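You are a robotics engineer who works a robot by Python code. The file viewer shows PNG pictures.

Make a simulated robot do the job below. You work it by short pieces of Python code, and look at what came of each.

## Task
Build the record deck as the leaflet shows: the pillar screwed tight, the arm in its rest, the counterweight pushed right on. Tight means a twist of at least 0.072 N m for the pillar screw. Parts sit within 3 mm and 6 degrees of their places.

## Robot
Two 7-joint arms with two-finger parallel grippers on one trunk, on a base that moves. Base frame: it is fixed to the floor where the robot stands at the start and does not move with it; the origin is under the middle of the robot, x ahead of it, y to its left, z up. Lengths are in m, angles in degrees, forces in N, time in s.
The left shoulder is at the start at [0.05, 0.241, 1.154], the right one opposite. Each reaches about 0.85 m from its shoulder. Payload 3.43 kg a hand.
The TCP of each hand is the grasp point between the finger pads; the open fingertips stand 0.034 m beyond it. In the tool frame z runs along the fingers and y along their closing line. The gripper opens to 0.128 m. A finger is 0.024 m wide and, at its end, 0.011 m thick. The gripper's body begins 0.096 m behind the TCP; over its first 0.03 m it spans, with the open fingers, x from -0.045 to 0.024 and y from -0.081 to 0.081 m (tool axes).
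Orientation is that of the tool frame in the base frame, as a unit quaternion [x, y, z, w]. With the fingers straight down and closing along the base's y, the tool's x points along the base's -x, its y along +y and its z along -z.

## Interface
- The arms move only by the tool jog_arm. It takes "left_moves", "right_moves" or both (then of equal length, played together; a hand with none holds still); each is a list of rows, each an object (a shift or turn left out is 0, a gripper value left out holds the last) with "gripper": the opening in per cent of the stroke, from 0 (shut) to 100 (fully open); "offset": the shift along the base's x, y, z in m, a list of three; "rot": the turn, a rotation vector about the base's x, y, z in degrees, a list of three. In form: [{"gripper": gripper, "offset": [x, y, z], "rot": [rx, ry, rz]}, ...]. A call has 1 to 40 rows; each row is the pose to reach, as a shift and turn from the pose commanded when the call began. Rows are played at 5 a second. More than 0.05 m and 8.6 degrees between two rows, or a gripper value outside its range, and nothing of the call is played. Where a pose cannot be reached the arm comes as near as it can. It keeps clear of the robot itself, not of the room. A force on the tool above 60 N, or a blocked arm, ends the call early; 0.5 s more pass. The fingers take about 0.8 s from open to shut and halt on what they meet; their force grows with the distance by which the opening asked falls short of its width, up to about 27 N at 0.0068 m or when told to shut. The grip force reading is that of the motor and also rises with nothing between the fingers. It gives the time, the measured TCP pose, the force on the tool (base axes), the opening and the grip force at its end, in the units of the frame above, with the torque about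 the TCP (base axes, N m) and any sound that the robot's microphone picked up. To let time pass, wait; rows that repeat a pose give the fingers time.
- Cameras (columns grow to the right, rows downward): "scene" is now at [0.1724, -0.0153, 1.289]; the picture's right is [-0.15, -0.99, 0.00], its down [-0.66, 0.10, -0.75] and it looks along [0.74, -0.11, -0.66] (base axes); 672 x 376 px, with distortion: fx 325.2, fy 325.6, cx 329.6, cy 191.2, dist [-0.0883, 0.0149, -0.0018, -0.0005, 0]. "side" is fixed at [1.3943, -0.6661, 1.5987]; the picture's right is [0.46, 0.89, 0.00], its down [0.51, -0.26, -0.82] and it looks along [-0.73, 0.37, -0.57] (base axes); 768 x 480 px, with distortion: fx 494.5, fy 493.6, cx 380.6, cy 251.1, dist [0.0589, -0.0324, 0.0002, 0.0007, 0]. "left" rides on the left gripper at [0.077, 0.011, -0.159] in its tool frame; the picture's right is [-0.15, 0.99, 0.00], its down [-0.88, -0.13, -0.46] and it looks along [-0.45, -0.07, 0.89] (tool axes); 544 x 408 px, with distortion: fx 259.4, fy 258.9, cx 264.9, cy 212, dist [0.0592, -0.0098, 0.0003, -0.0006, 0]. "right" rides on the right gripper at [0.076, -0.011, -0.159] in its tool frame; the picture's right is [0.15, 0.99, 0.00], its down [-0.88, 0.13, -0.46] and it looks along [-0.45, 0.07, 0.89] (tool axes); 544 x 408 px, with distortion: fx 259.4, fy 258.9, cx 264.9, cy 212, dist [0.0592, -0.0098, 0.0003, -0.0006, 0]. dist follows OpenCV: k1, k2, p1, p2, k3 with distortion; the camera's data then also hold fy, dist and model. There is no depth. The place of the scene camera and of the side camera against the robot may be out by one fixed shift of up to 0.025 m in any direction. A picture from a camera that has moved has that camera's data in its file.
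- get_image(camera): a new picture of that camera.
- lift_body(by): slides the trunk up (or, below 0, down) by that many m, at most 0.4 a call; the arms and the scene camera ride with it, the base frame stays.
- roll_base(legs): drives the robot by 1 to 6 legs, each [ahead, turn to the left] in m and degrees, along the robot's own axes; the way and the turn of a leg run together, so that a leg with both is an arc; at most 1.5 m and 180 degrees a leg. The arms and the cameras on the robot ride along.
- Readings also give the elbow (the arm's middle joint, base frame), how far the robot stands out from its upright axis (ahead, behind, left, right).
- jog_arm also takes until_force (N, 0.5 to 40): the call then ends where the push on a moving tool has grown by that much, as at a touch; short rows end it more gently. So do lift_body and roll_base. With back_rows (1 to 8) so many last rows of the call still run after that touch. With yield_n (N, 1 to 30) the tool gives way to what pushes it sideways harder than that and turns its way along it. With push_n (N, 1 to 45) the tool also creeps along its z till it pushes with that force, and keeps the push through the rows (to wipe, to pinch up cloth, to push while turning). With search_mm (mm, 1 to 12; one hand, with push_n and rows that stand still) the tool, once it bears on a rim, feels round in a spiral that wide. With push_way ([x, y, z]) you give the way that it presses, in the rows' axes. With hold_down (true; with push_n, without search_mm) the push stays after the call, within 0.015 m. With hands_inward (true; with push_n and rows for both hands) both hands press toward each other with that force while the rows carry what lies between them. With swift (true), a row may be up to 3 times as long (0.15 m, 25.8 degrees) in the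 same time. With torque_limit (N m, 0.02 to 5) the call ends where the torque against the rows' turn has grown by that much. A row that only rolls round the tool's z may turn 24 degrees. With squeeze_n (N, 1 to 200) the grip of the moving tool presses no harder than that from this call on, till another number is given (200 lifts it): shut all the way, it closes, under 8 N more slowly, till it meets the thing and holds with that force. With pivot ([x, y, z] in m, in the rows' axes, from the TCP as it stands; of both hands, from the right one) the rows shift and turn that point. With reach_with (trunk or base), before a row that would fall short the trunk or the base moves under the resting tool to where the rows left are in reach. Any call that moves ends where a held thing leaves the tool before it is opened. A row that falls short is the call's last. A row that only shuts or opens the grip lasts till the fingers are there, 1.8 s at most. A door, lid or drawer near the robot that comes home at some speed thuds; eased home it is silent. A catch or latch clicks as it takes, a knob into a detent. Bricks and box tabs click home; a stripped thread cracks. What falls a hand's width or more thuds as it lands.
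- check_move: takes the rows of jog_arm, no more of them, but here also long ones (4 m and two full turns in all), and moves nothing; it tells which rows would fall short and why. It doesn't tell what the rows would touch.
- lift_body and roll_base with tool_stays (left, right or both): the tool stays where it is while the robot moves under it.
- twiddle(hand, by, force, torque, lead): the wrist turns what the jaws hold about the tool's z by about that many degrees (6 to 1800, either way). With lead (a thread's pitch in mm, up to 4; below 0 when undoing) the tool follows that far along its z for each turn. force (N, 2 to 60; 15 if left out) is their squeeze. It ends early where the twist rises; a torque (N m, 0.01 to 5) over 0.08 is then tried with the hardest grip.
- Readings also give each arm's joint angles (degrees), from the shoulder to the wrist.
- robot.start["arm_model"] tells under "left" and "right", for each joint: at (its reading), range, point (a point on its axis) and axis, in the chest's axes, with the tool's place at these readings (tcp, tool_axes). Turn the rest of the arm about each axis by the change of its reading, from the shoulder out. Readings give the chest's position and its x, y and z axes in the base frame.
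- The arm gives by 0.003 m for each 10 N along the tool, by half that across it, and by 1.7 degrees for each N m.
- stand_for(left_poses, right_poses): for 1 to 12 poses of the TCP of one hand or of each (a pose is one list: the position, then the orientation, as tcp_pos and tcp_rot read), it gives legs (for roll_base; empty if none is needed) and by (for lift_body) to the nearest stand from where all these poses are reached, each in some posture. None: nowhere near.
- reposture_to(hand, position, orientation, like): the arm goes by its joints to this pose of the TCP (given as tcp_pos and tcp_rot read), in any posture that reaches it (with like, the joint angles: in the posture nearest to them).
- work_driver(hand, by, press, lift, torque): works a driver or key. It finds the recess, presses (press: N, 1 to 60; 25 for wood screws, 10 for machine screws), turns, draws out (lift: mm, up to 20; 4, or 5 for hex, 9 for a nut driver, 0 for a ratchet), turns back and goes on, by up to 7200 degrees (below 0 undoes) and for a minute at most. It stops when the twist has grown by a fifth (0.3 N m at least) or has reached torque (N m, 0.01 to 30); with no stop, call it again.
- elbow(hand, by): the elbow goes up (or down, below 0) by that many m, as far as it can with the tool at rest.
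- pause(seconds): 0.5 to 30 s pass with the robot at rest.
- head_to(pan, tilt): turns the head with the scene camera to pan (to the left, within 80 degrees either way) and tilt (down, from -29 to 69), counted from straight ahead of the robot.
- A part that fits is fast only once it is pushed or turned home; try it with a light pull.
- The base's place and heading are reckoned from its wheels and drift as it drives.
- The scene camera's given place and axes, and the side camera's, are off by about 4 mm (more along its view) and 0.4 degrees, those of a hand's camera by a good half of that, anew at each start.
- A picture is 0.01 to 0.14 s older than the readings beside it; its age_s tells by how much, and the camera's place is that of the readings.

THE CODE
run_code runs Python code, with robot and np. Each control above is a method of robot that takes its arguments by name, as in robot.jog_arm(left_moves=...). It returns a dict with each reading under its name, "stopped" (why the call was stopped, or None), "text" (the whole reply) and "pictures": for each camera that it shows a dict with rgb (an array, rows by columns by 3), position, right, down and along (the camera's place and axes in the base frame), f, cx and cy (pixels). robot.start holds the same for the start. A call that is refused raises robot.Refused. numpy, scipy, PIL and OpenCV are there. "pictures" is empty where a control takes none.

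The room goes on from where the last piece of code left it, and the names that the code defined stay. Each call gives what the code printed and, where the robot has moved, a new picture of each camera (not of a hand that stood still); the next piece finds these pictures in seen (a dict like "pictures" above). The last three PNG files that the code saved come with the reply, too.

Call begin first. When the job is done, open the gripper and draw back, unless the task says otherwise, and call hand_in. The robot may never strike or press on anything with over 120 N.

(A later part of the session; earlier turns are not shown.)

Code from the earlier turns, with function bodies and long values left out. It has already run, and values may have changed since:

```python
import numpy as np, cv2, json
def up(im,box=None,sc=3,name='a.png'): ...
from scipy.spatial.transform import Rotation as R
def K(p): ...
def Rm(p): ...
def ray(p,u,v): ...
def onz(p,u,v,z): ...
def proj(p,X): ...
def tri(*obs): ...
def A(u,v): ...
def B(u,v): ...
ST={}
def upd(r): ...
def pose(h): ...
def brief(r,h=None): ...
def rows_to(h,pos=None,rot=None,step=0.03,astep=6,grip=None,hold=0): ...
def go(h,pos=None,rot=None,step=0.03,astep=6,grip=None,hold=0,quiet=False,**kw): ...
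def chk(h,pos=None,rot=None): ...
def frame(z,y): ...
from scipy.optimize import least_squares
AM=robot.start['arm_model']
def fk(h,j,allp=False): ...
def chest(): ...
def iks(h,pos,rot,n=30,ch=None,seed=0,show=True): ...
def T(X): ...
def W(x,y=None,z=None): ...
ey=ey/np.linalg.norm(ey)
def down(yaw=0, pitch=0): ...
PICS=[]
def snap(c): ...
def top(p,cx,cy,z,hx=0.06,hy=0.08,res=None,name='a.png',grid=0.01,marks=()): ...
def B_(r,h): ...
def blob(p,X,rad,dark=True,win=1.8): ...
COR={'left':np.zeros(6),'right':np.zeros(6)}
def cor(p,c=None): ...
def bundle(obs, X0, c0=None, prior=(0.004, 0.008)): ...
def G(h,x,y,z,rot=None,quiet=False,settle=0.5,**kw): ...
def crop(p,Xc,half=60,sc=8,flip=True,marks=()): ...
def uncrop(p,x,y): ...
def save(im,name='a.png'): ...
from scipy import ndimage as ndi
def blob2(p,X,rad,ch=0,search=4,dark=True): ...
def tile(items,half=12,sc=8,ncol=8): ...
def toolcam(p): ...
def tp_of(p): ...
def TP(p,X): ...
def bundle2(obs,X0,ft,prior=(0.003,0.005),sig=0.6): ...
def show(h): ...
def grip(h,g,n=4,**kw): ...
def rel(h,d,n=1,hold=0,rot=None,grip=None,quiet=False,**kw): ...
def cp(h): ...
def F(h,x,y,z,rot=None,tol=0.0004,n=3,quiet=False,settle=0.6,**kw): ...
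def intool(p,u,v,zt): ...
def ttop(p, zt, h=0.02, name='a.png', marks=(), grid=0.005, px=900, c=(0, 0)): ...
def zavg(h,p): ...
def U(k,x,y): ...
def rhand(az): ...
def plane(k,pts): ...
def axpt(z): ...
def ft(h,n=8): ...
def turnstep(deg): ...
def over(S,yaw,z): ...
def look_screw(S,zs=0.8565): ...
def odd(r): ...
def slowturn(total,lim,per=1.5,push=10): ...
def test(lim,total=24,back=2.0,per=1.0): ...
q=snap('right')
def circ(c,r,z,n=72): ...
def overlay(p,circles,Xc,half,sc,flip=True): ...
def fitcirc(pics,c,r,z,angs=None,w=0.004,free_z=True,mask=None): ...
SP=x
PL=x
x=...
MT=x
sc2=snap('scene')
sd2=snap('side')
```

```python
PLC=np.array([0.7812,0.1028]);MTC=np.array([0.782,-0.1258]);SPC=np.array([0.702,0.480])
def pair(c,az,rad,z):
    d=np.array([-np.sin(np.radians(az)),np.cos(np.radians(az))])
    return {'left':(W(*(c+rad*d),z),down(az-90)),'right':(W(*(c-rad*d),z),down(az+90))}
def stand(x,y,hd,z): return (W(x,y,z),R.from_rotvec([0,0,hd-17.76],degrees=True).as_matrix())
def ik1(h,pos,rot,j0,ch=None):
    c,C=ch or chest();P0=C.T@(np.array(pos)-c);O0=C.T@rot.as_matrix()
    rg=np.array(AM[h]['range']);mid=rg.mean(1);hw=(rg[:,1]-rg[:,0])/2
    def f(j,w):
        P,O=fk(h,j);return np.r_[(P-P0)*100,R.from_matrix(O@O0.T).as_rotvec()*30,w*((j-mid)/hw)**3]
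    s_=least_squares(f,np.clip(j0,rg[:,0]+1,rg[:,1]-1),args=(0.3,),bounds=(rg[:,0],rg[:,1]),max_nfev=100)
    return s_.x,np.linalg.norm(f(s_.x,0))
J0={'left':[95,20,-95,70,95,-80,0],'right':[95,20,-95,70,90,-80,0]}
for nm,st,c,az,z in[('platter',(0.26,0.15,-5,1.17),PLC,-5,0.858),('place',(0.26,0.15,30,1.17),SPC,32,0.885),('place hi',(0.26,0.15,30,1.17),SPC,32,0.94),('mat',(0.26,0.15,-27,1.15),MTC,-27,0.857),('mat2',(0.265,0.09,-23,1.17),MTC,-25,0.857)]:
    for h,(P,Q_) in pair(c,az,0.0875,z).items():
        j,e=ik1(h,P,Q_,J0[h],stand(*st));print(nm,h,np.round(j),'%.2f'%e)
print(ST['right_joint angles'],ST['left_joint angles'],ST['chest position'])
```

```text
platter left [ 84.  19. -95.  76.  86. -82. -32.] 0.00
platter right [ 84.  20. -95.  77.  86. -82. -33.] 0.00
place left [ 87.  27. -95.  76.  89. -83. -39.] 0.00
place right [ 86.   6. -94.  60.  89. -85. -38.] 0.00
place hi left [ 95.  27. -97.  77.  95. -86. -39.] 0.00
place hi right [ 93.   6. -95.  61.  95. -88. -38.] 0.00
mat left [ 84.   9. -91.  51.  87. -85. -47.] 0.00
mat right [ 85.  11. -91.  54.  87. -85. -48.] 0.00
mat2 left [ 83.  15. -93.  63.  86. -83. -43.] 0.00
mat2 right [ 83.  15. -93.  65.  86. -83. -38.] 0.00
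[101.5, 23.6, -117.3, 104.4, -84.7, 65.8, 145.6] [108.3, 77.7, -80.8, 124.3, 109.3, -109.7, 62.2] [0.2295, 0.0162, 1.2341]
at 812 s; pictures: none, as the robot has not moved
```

```python
def G2(tg,step=0.03,astep=6,grip=None,settle=0.6,quiet=False,hold=0,**kw):
    D={}
    for h,(P,Q_) in tg.items():
        p,q=pose(h);D[h]=(P-p,(Q_*q.inv()).as_rotvec(degrees=True))
    n=int(max(1,*[np.ceil(np.linalg.norm(d)/step) for d,_ in D.values()],*[np.ceil(np.linalg.norm(v)/astep) for _,v in D.values()]))
    mv={}
    for h,(d,v) in D.items():
        rows=[{'offset':list(map(float,d*(i+1)/n)),'rot':list(map(float,v*(i+1)/n))} for i in range(n)];rows+=[dict(rows[-1]) for _ in range(hold)]
        if grip is not None:
            for x in rows:x['gripper']=grip
        mv[h+'_moves']=rows
    c=robot.check_move(**mv)['text']
    if not c.startswith('every row is in reach'): print('NOT MOVED',c);raise RuntimeError('reach')
    r=upd(robot.jog_arm(**mv,**kw))
    if odd(r):print(odd(r))
    if settle: upd(robot.pause(seconds=settle))
    if not quiet: show('left');show('right')
    return r
def base():
    x,y,h=ST['robot x, y, heading'];t=T([x,y,0]);return t[0],t[1],h+17.76
G('right',0.58,-0.16,1.05,down(-280),quiet=True,grip=100)
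G2(pair(np.array([0.66,-0.09]),-22,0.12,1.06),grip=100)
upd(robot.head_to(pan=0,tilt=48))
r=upd(robot.roll_base(legs=[[-0.06,0]]));print(r['stopped'],base())
r=upd(robot.lift_body(by=1.17-ST['chest position'][2]));print(r['stopped'],ST['chest position'])
x,y,hd=base();d=np.array([0.255-x,0.15-y]);an=np.degrees(np.arctan2(d[1],d[0]))
r=upd(robot.roll_base(legs=[[0,float(an-hd)],[float(np.linalg.norm(d)),0],[0,float(-5-an)]]));print(r['stopped'],odd(r),base());show('left');show('right')
```

```text
left t 818.4 T [0.7052 0.0199 1.063 ] z [-0.0028  0.0001 -1.    ] y [ 0.9277 -0.3734 -0.0027] F [-0.1  0.2 -0.3] Tq [0.03 0.02 0.  ] w 0.128 gf 0.1
right t 818.4 T [ 0.6125 -0.1985  1.0592] z [-0.0056  0.003  -1.    ] y [-0.9283  0.3717  0.0063] F [-0.2  0.  -0.1] Tq [-0.01  0.01  0.  ] w 0.128 gf 0.1
None (np.float64(0.15635476582655408), np.float64(0.10816139423714652), -21.639999999999997)
None [0.1834, 0.0544, 1.1693]
None [] (np.float64(0.257384867113431), np.float64(0.15039986762295188), -5.139999999999997)
left t 827.1 T [0.7478 0.2255 0.9999] z [ 0.0016 -0.0013 -1.    ] y [ 0.9956 -0.094   0.0017] F [ 0.1  0.3 -1.2] Tq [-0.   -0.02  0.02] w 0.128 gf 0.1
right t 827.1 T [ 0.7224 -0.0117  0.9969] z [-0.0072  0.0007 -1.    ] y [-0.9954  0.0957  0.0072] F [-0.3  0.   0.2] Tq [ 0.01 -0.01 -0.03] w 0.128 gf 0.1
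at 827 s; pictures: scene, right, left, side
```

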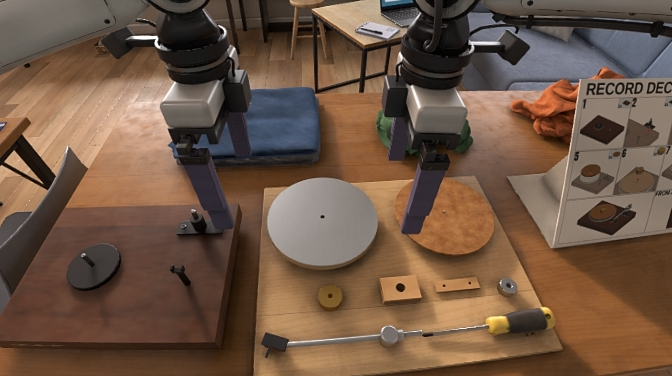

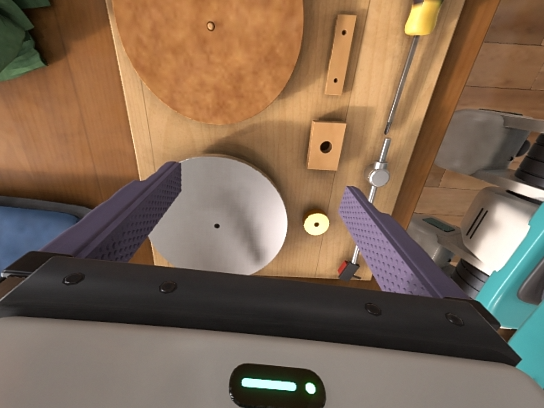

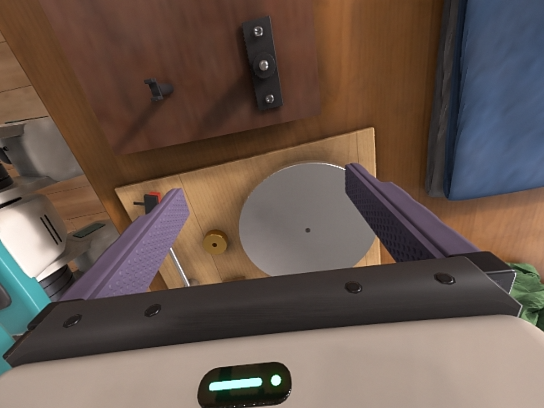

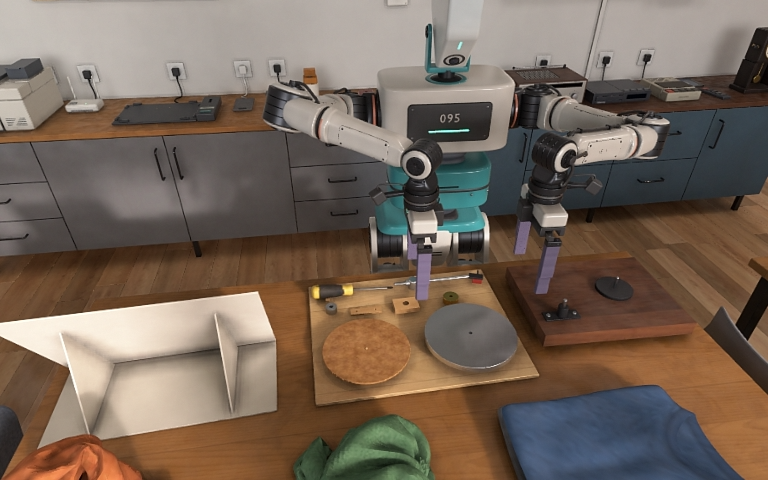

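```python
def holes(c,z,rad=0.004,search=7):
    out={}
    for h in('left','right'):
        p=snap(h);q=cor(p);uv=blob2(q,W(c[0],c[1],z),rad,search=search);out[h]=T(onz(q,*uv,z));print(h,np.round(uv,1),out[h])
    return out
G2(pair(PLC,-5,0.098,0.95))
o=holes(PLC,0.8385)
pl_,pr_=PICS[-2],PICS[-1]
for p in(pl_,pr_): x=fitcirc([p],o[p['cam']][:2],0.099,0.8385,free_z=False) if False else None
save(np.hstack([overlay(p,[(o[p['cam']][:2],0.099,0.8385),(o[p['cam']][:2],0.004,0.8385)],W(*PLC,0.8385)+ (0.03*ey if p['cam']=='left' else -0.03*ey),(110,90),4) for p in(pl_,pr_)]))
print(ST['left_joint angles'],ST['right_joint angles'])
```

```text
left t 829.5 T [0.7911 0.2012 0.9487] z [ 0.  0. -1.] y [ 0.9961 -0.0885  0.    ] F [0.3 0.3 0.5] Tq [ 0.01 -0.03  0.  ] w 0.128 gf 0.0
right t 829.5 T [0.7732 0.0045 0.953 ] z [-0.0016  0.0012 -1.    ] y [-0.9963  0.0857  0.0017] F [ 1.3  0.5 -0.4] Tq [-0.03  0.02 -0.02] w 0.128 gf 0.0
left [276.5 240.8] [0.7842 0.0996 0.8385]
right [251.7 233.1] [0.7824 0.0976 0.8385]
[89.8, 22.3, -86.9, 79.1, 89.3, -93.0, -33.0] [106.4, 19.0, -112.0, 78.5, -71.1, 77.4, 144.1]
at 829 s; pictures: scene, right, left, side, a.png
```

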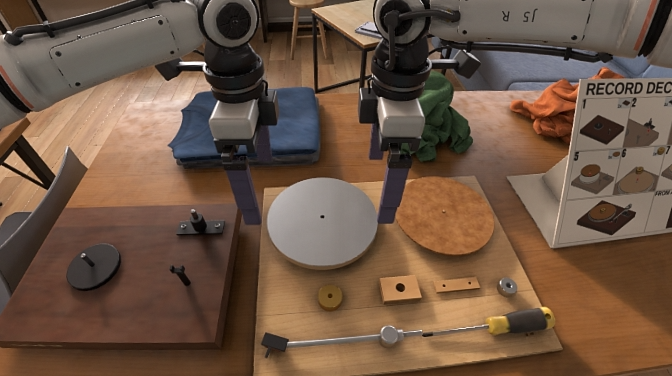

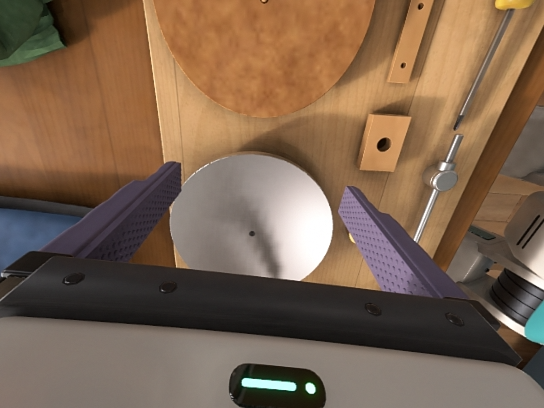

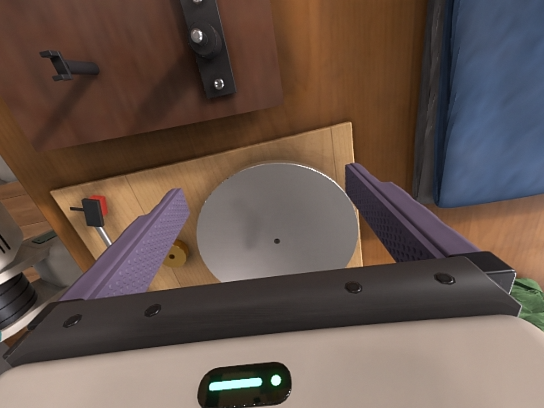

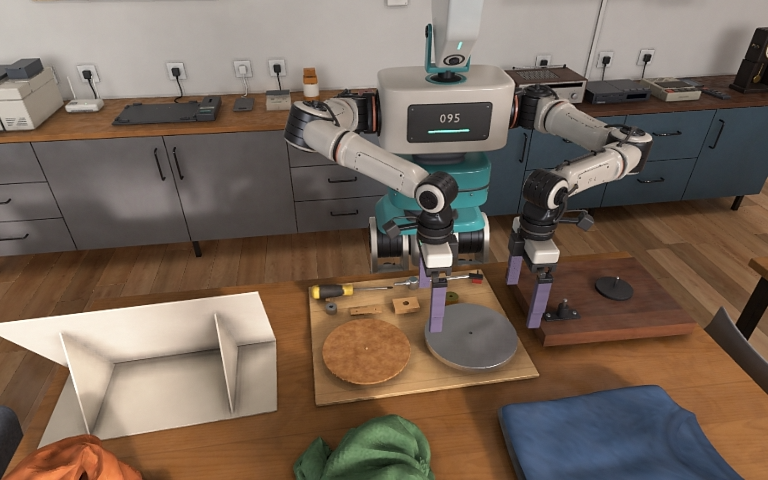

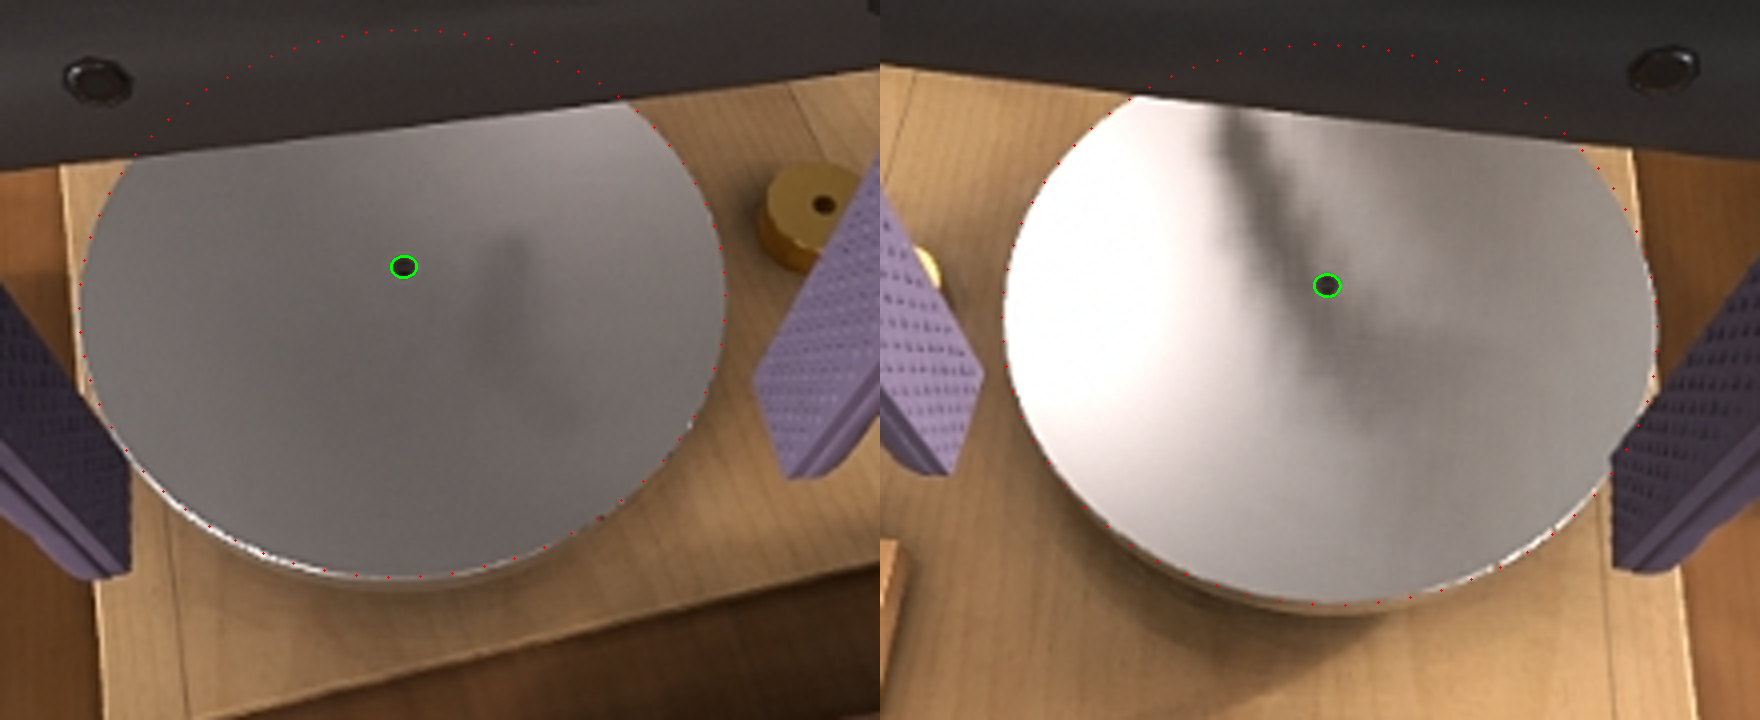

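```python
def pair2(cl,cr,az,rad,z):
    return {'left':pair(np.array(cl[:2]),az,rad,z)['left'],'right':pair(np.array(cr[:2]),az,rad,z)['right']}
G2(pair2(o['left'],o['right'],-5,0.096,0.885),step=0.015,quiet=True)
G2(pair2(o['left'],o['right'],-5,0.096,0.858),step=0.006,until_force=4)
def rimview(zt,R_=0.099,name='a.png',h=0.10):
    ims=[]
    for hh in('left','right'):
        p=snap(hh);ims.append(ttop(p,zt if np.isscalar(zt) else zt[hh],h=h,grid=0.01,px=900,name=None,c=(-0.01,0)))
    save(np.hstack(ims),name)
rimview(0.0195)
```

```text
left t 833.9 T [0.7942 0.1944 0.857 ] z [ 0.  0. -1.] y [ 0.9961 -0.0885  0.    ] F [ 0.3 -1.  -0.7] Tq [-0.03 -0.01 -0.02] w 0.128 gf 0.1
right t 833.9 T [0.7749 0.0022 0.858 ] z [-0.0016  0.0012 -1.    ] y [-0.9963  0.0857  0.0017] F [-0.6  0.8  0.4] Tq [ 0.02 -0.03 -0.01] w 0.128 gf 0.0
at 834 s; pictures: scene, right, left, side, a.png
```

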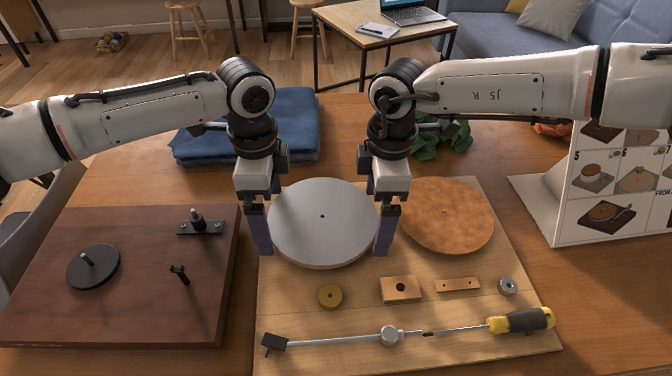

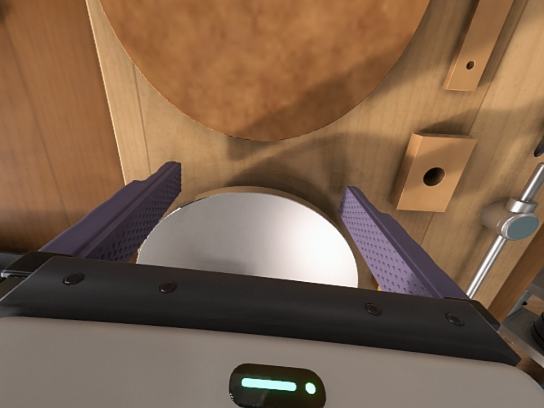

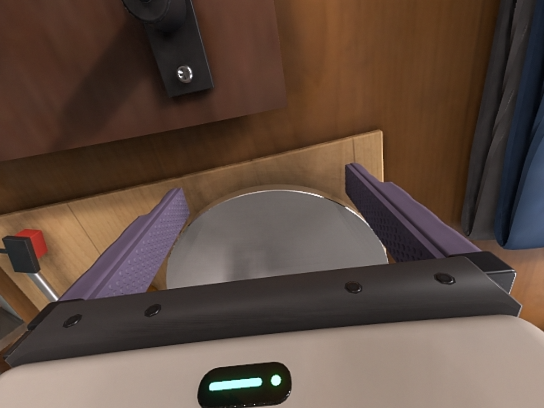

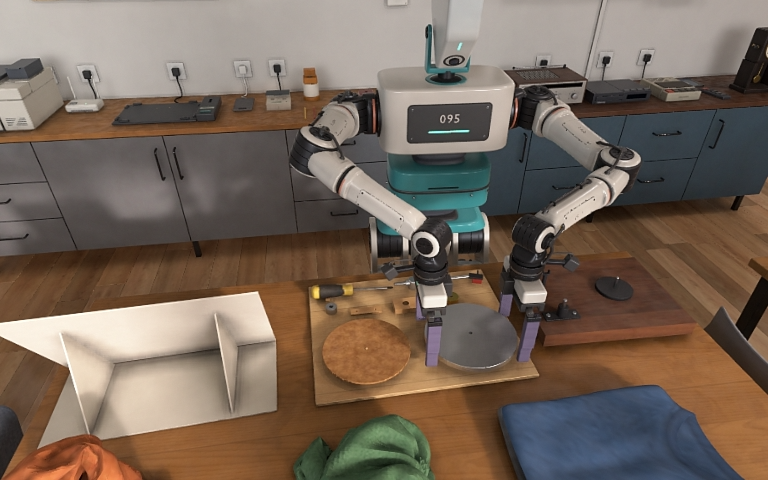

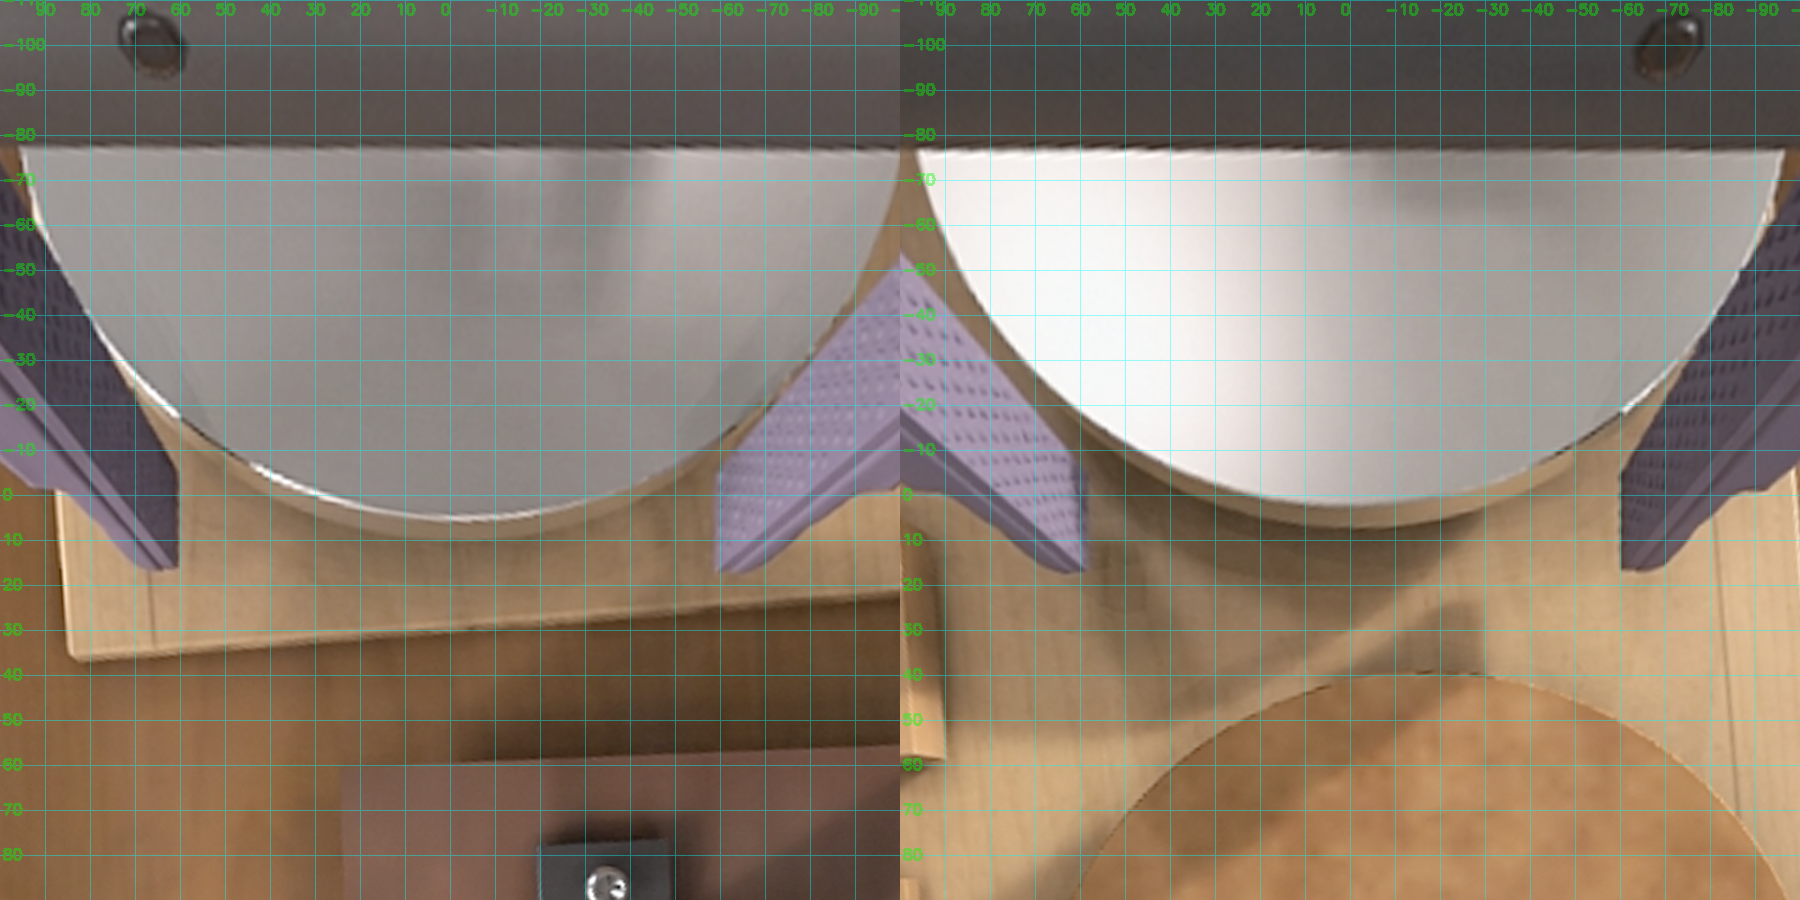

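```python
def trel(dl,dr,n=4,hold=1,**kw):
    mv={}
    for h,d in(('left',dl),('right',dr)):
        d=pose(h)[1].apply(d);rows=[{'offset':list(map(float,d*(i+1)/n))} for i in range(n)];mv[h+'_moves']=rows+[dict(rows[-1]) for _ in range(hold)]
    r=upd(robot.jog_arm(**mv,**kw));print(odd(r));show('left');show('right');return r
trel([-0.0045,-0.0023,0],[-0.008,-0.0003,0])
def mid(): 
    return (pose('left')[0]+pose('right')[0])/2+np.array([0,0,-0.025])
def carry(d,n=4,hold=0,push=20,rot=None,quiet=False,rows=None,**kw):
    d=W(*d);rv=np.zeros(3) if rot is None else W(*rot)
    if rows is None:
        rows=[{'offset':list(map(float,d*(i+1)/n)),'rot':list(map(float,rv*(i+1)/n))} for i in range(n)];rows+=[dict(rows[-1]) for _ in range(hold)]
    piv=list(map(float,mid()-pose('right')[0]))
    r=upd(robot.jog_arm(left_moves=rows,right_moves=[dict(x) for x in rows],push_n=push,hands_inward=True,pivot=piv,**kw))
    if odd(r):print(odd(r))
    if not quiet: show('left');show('right')
    return r
r=carry((0,0,0),n=10)
print(r['text'])
rimview(0.0195)
```

```text
[]
left t 834.9 T [0.7894 0.1902 0.8581] z [ 0.  0. -1.] y [ 0.9961 -0.0885  0.    ] F [-0.6 -0.8  0.6] Tq [-0.    0.01  0.  ] w 0.128 gf 0.1
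right t 834.9 T [0.775  0.0097 0.8574] z [-0.0003  0.0028 -1.    ] y [-0.9965  0.0841  0.0006] F [-0.2  0.7  0.4] Tq [ 0.02 -0.    0.02] w 0.128 gf 0.0
left t 837.1 T [0.7909 0.187  0.8577] z [ 0.0012  0.0272 -0.9996] y [ 0.9965 -0.0841 -0.0011] F [ 0.1 18.   2.1] Tq [ 0.3  -0.05 -0.18] w 0.128 gf 0.0
right t 837.1 T [0.7753 0.0129 0.8572] z [-0.0028 -0.0259 -0.9997] y [-0.9965  0.0841  0.0006] F [ -3.7 -21.1   3.3] Tq [-0.31  0.1   0.21] w 0.128 gf 0.1
time_s: 837.1
left_tcp_pos: [0.8102, -0.0632, 0.8577]
left_tcp_rot: [0.832, 0.555, 0.011, -0.008]
left_force: [5.6, 17.1, 2.1]
left_mean force: [5.95, 15.0, 2.48]
left_torque: [0.27, -0.14, -0.18]
left_grip_width: 0.128
left_gripper_force: 0.0
left_joint angles: [82.0, 18.6, -91.7, 75.2, 83.0, -85.2, -32.4]
left_elbow: [0.7355, 0.2206, 1.1311]
right_tcp_pos: [0.7423, -0.2243, 0.8572]
right_tcp_rot: [-0.555, 0.832, -0.007, -0.011]
right_force: [-10.0, -19.0, 3.3]
right_mean force: [-8.96, -15.86, 3.29]
right_torque: [-0.26, 0.19, 0.21]
right_grip_width: 0.128
right_gripper_force: 0.1
right_joint angles: [96.9, 14.9, -115.9, 74.7, -77.2, 70.1, 145.6]
right_elbow: [0.4972, -0.3533, 1.2015]
left joints allow a turn about the tool's z of: [140.0, -200.0]
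right joints allow a turn about the tool's z of: [40.0, -320.0]
trunk travel left (down, up): [-0.342, 0.059]
robot x, y, heading: [0.291, 0.0647, -22.9]
stands out: [0.608, 0.28, 0.383, 0.376]
chest position: [0.2929, 0.0625, 1.1692]
chest axes: [[0.9204, -0.391, 0.0008], [0.391, 0.9204, 0.0002], [-0.0008, 0.0002, 1.0]]
head pan, tilt: [-0.1, 48.0]
at 837 s; pictures: scene, right, left, side, a.png
```

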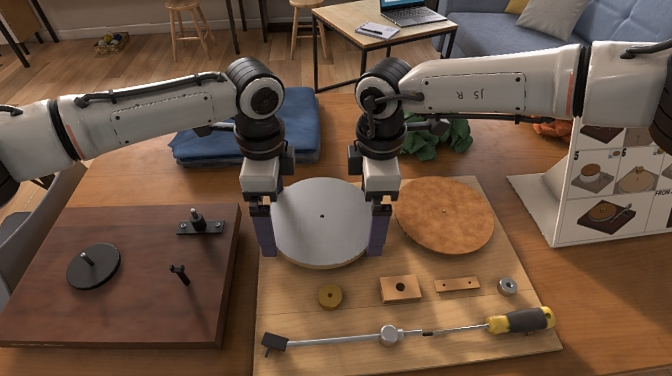

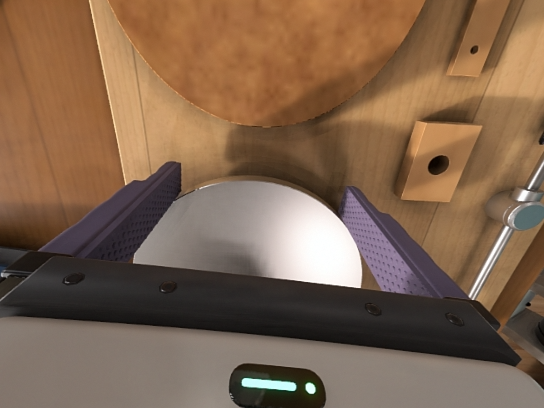

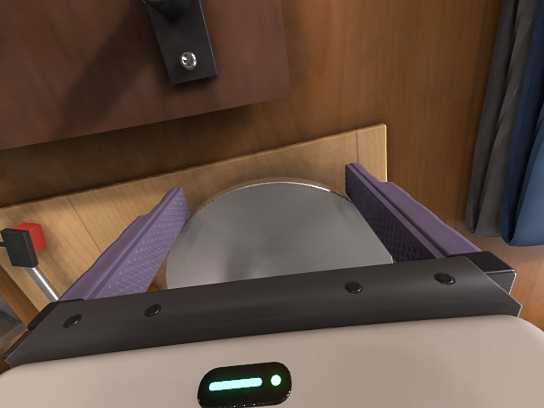

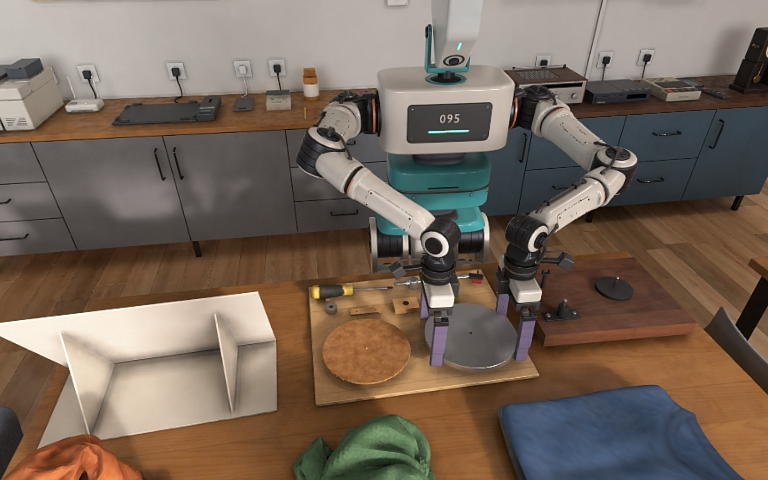

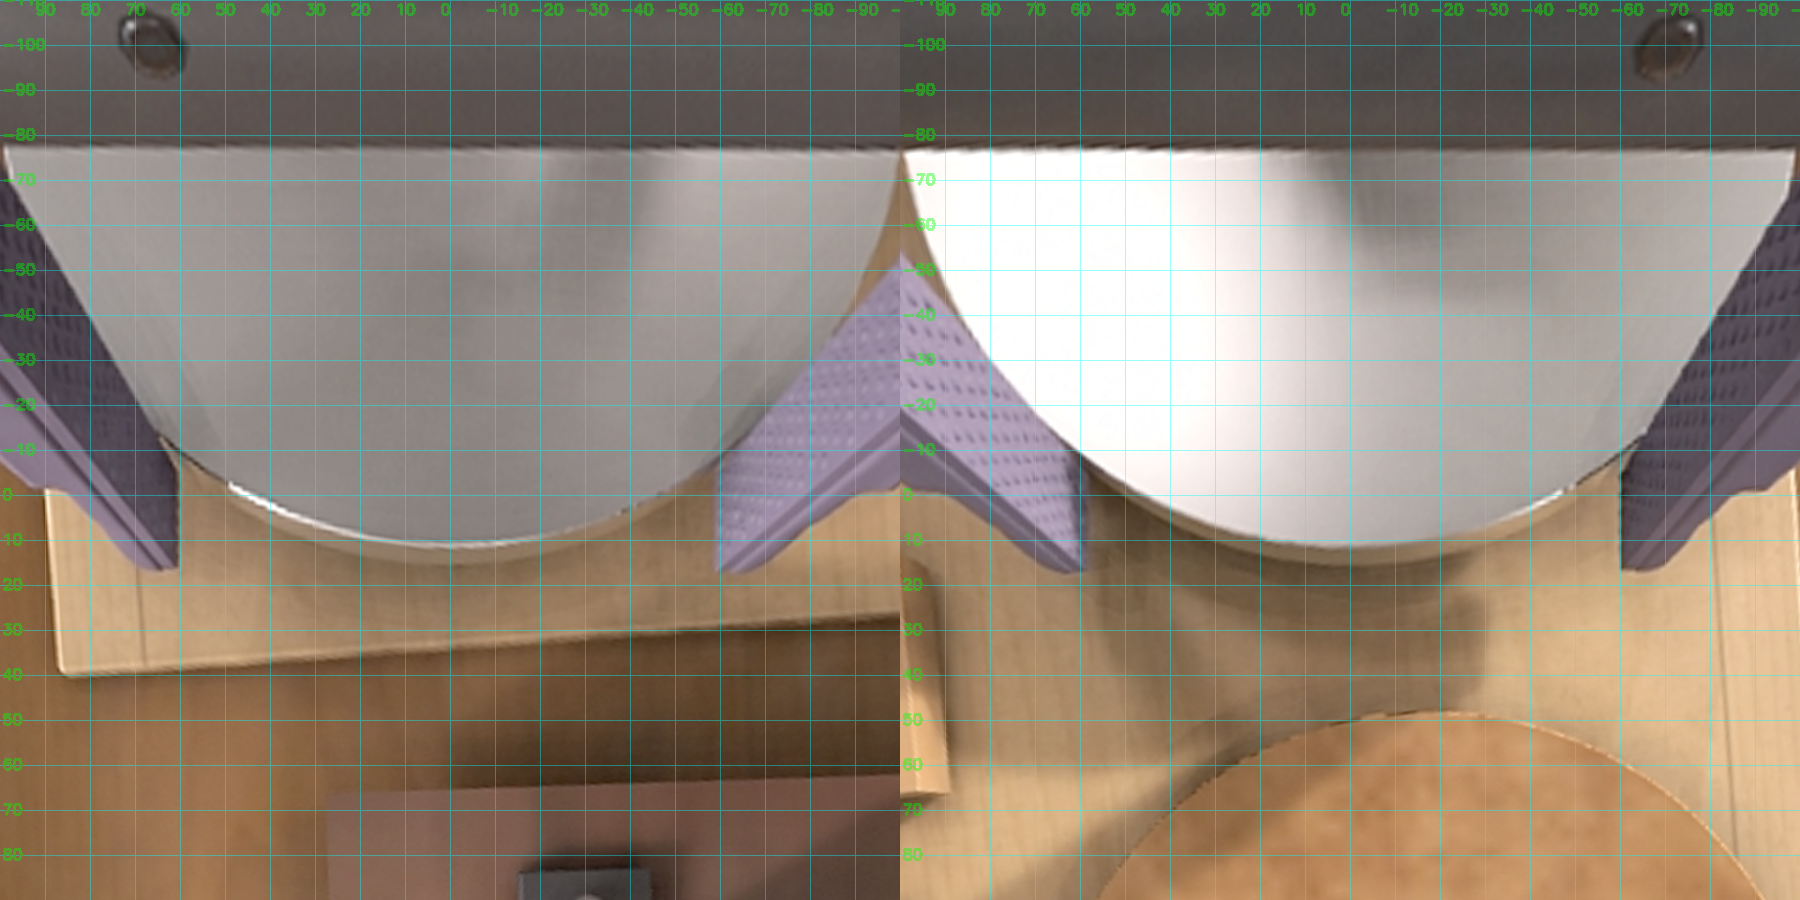

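```python
r=carry((0,0,0.010),n=8,hold=4)
fl,tl=ft('left',4);fr,tr=ft('right',4);print(fl,tl,fr,tr)
rimview(0.0195)
```

```text
left t 839.7 T [0.7917 0.189  0.862 ] z [ 0.0006  0.0328 -0.9995] y [ 0.9965 -0.0841 -0.0022] F [ 1.4 19.6 -5.1] Tq [ 0.45 -0.15 -0.31] w 0.1281 gf 0.0
right t 839.7 T [0.7748 0.0138 0.8617] z [-0.0062 -0.0334 -0.9994] y [-0.9961  0.0886  0.0033] F [ -1.4 -20.   -5.8] Tq [-0.45  0.06  0.28] w 0.128 gf 0.1
[ 2.2226 20.3484 -5.3   ] [ 0.4232 -0.1164 -0.3075] [ -1.3891 -20.7376  -5.4   ] [-0.4406  0.1135  0.28  ]
at 844 s; pictures: scene, right, left, side, a.png
```

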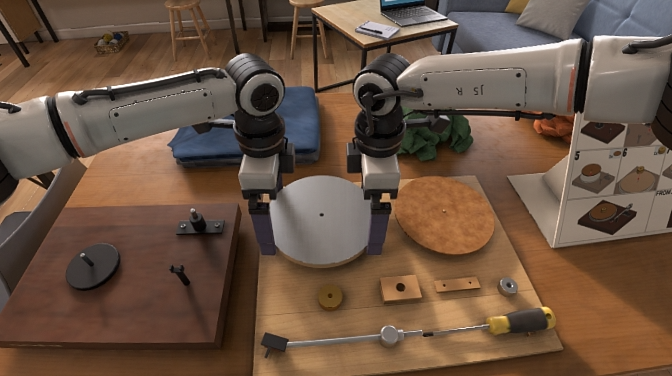

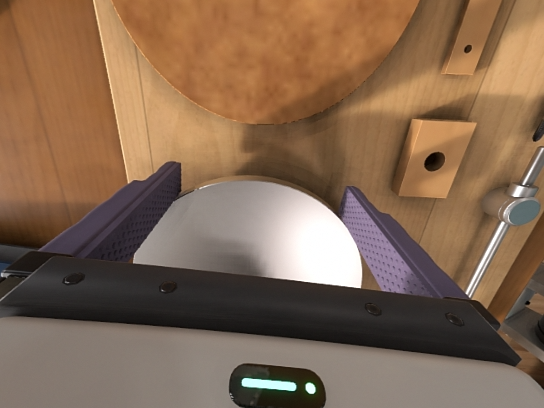

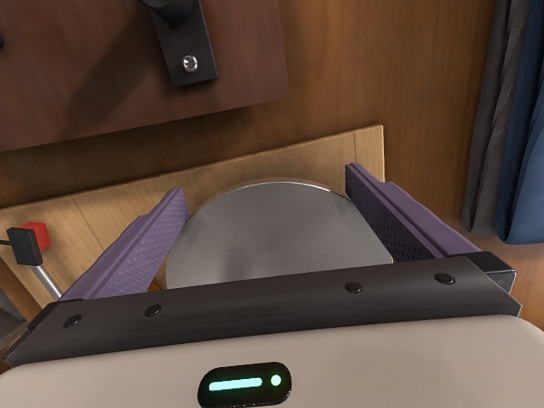

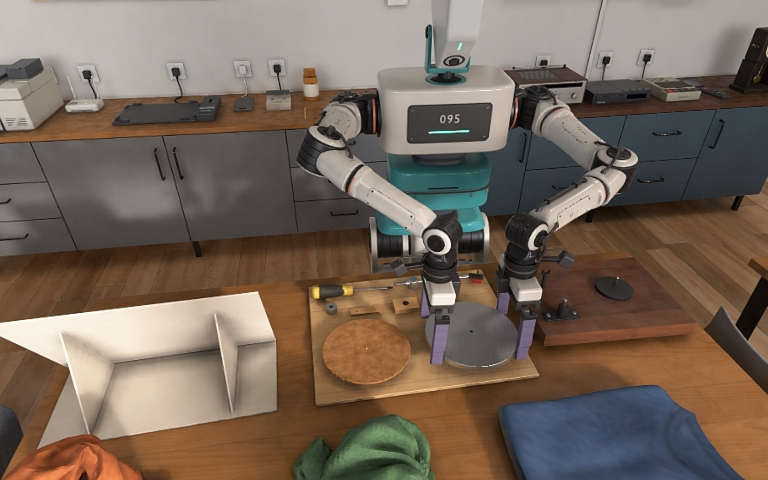

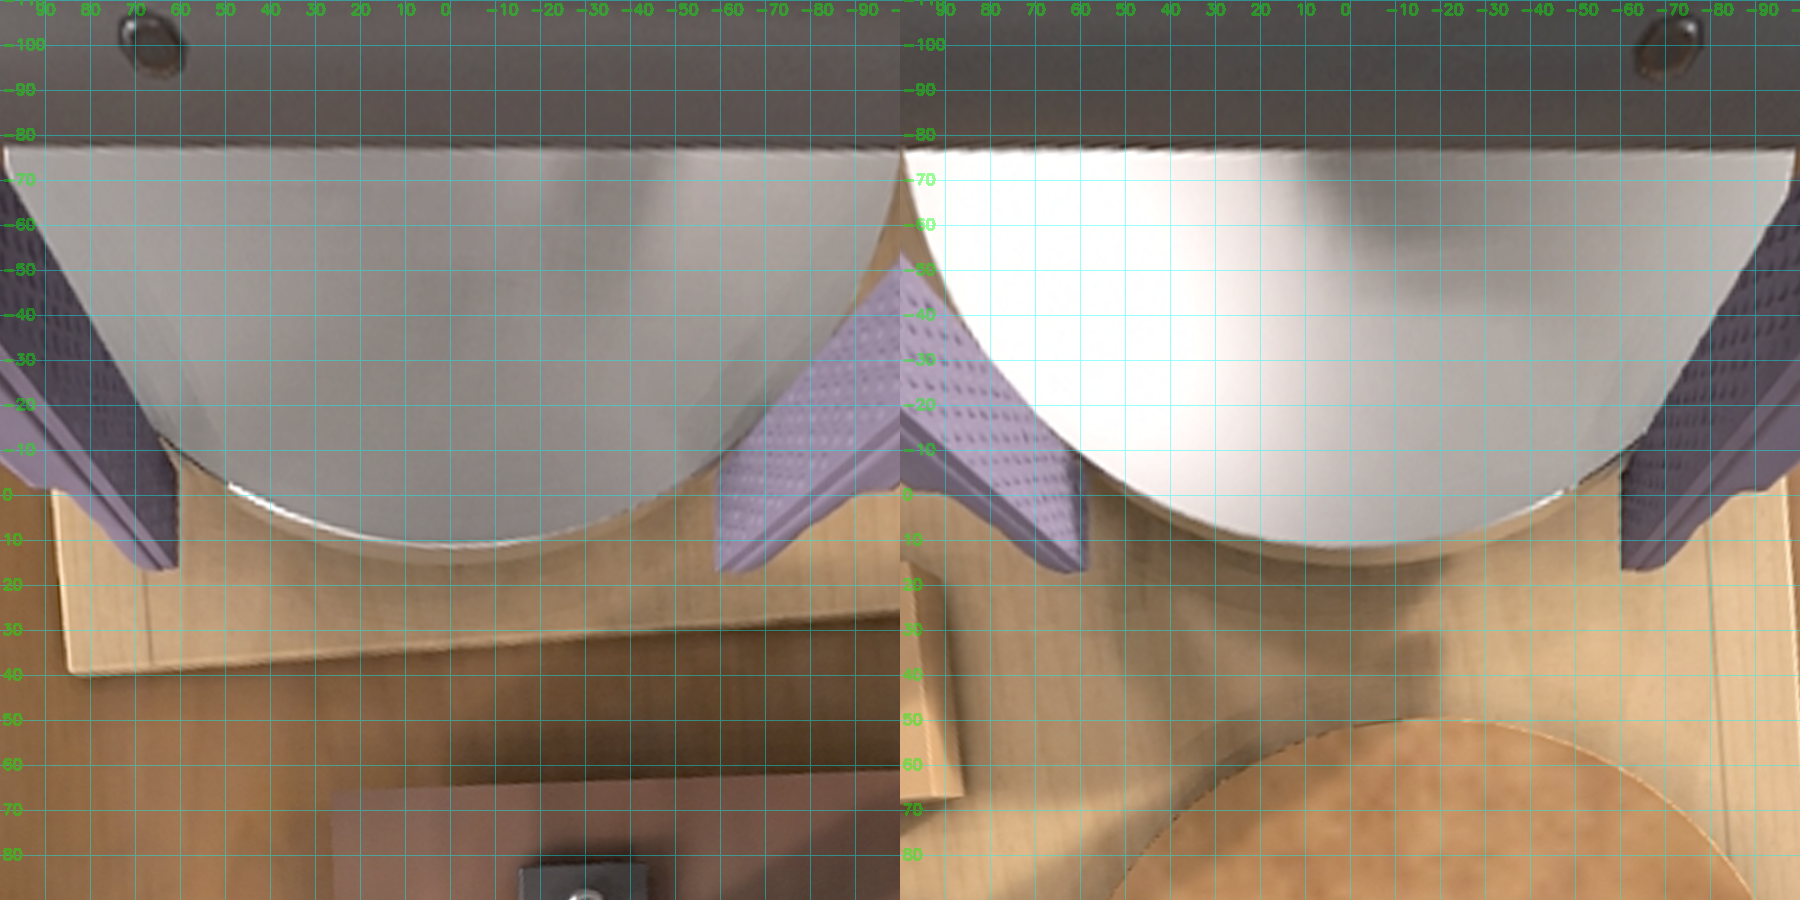

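```python
def rimx(p,zt=0.0195):
    # tool x of the lower and upper rim edge at tool y=0
    xs=np.arange(0.0,0.03,0.0001);a,b=tp_of(p);out=[]
    for y in np.linspace(-0.01,0.01,9):
        uv=proj(cor(p),a+b.apply(np.c_[xs,np.full_like(xs,y),np.full_like(xs,zt)]))
        out.append(cv2.remap(p['rgb'].astype(np.float32),uv[:,:1].astype(np.float32),uv[:,1:].astype(np.float32),cv2.INTER_CUBIC)[:,0,:])
    s_=np.mean(out,0);g=np.gradient(ndi.gaussian_filter1d(s_[:,2],3));return round(xs[g.argmin()]*1000,1)
print([rimx(snap(h)) for h in('left','right')])
upd(robot.pause(seconds=10))
print([rimx(snap(h)) for h in('left','right')])
r=carry((0,0,0.02),n=8,push=25)
r=carry((0,0,0.068),n=10,hold=2,push=25)
print([rimx(snap(h)) for h in('left','right')])
```

```text
[np.float64(11.7), np.float64(11.3)]
[np.float64(11.7), np.float64(11.3)]
left t 855.9 T [0.7901 0.1891 0.8827] z [ 0.0012  0.04   -0.9992] y [ 0.9965 -0.084  -0.0022] F [ 2.2 24.6 -4.4] Tq [ 0.52 -0.14 -0.4 ] w 0.1281 gf 0.2
right t 855.9 T [0.7755 0.0139 0.881 ] z [-0.0053 -0.0418 -0.9991] y [-0.9961  0.0885  0.0016] F [ -2.3 -25.7  -5.3] Tq [-0.54  0.12  0.36] w 0.1281 gf 0.3
left t 858.5 T [0.7915 0.1877 0.9504] z [-0.0001  0.0384 -0.9993] y [ 0.9967 -0.0813 -0.0033] F [ 2.8 25.1 -5.4] Tq [ 0.52 -0.09 -0.32] w 0.1281 gf 0.4
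right t 858.5 T [0.7762 0.0136 0.949 ] z [-0.0071 -0.0378 -0.9993] y [-0.9963  0.0858  0.0039] F [ -3.  -24.9  -6. ] Tq [-0.55  0.1   0.38] w 0.1281 gf 0.0
[np.float64(11.7), np.float64(11.1)]
at 859 s; pictures: scene, right, left, side
```

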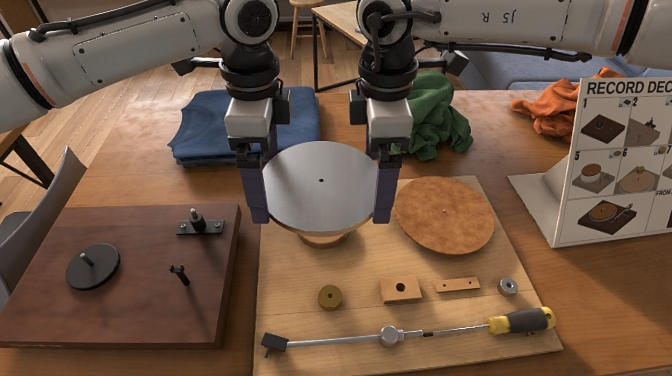

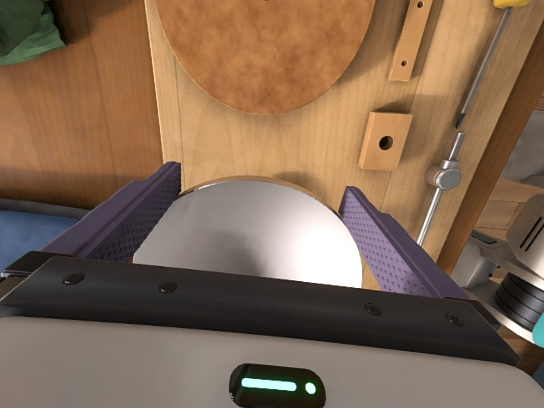

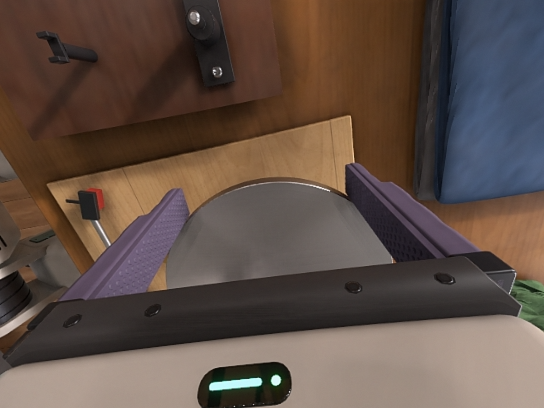

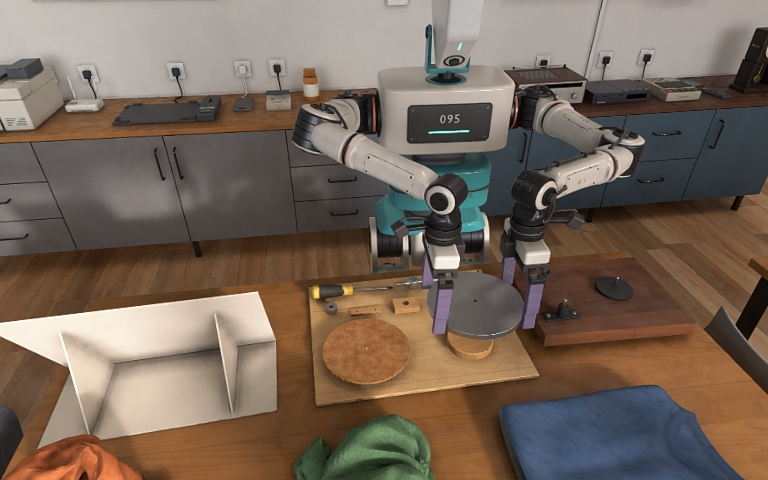

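```python
r=upd(robot.roll_base(legs=[[0,12]]));print(odd(r),base());upd(robot.pause(seconds=0.6));show('left');show('right')
print([rimx(snap(h)) for h in('left','right')]);Pm=PICS[-2]
if not r['stopped'] and abs(T(ST['left_force'])[1])>15:
    r=upd(robot.roll_base(legs=[[0,18.5]]));print(odd(r),base());upd(robot.pause(seconds=1));show('left');show('right')
    print([rimx(snap(h)) for h in('left','right')])
pl_,pr_=PICS[-2],PICS[-1]
top(cor(pl_),0.705,0.48,0.852,0.06,0.07,name='a.png')
top(cor(pl_),0.705,0.48,0.881,0.03,0.035,name='b.png',grid=0.005)
```

```text
[] (np.float64(0.25728593391577337), np.float64(0.15005315128009908), 7.060000000000002)
left t 860.6 T [0.7714 0.3003 0.9491] z [-0.0064  0.0348 -0.9994] y [ 0.9914  0.1312 -0.0017] F [-3.3 24.3 -5.1] Tq [ 0.5  -0.03 -0.38] w 0.1281 gf 0.6
right t 860.6 T [0.793  0.1264 0.9497] z [ 0.003  -0.0399 -0.9992] y [-0.9921 -0.1255  0.002 ] F [  4.2 -24.3  -5.8] Tq [-0.59  0.03  0.34] w 0.1281 gf 0.2
[np.float64(11.7), np.float64(11.1)]
[] (np.float64(0.25668403194377526), np.float64(0.1499653218083666), 25.160000000000004)
left t 863.2 T [0.6967 0.4556 0.9502] z [-0.0181  0.0339 -0.9993] y [ 0.8997  0.4365 -0.0015] F [-10.4  22.6  -5.5] Tq [ 0.51  0.12 -0.3 ] w 0.1281 gf 0.3
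right t 863.2 T [0.7732 0.2976 0.951 ] z [ 0.0147 -0.0368 -0.9992] y [-0.9004 -0.435   0.0028] F [ 10.5 -22.7  -4.1] Tq [-0.52 -0.17  0.31] w 0.1281 gf 0.1
[np.float64(11.7), np.float64(11.9)]
at 863 s; pictures: scene, right, left, side, a.png, b.png
```

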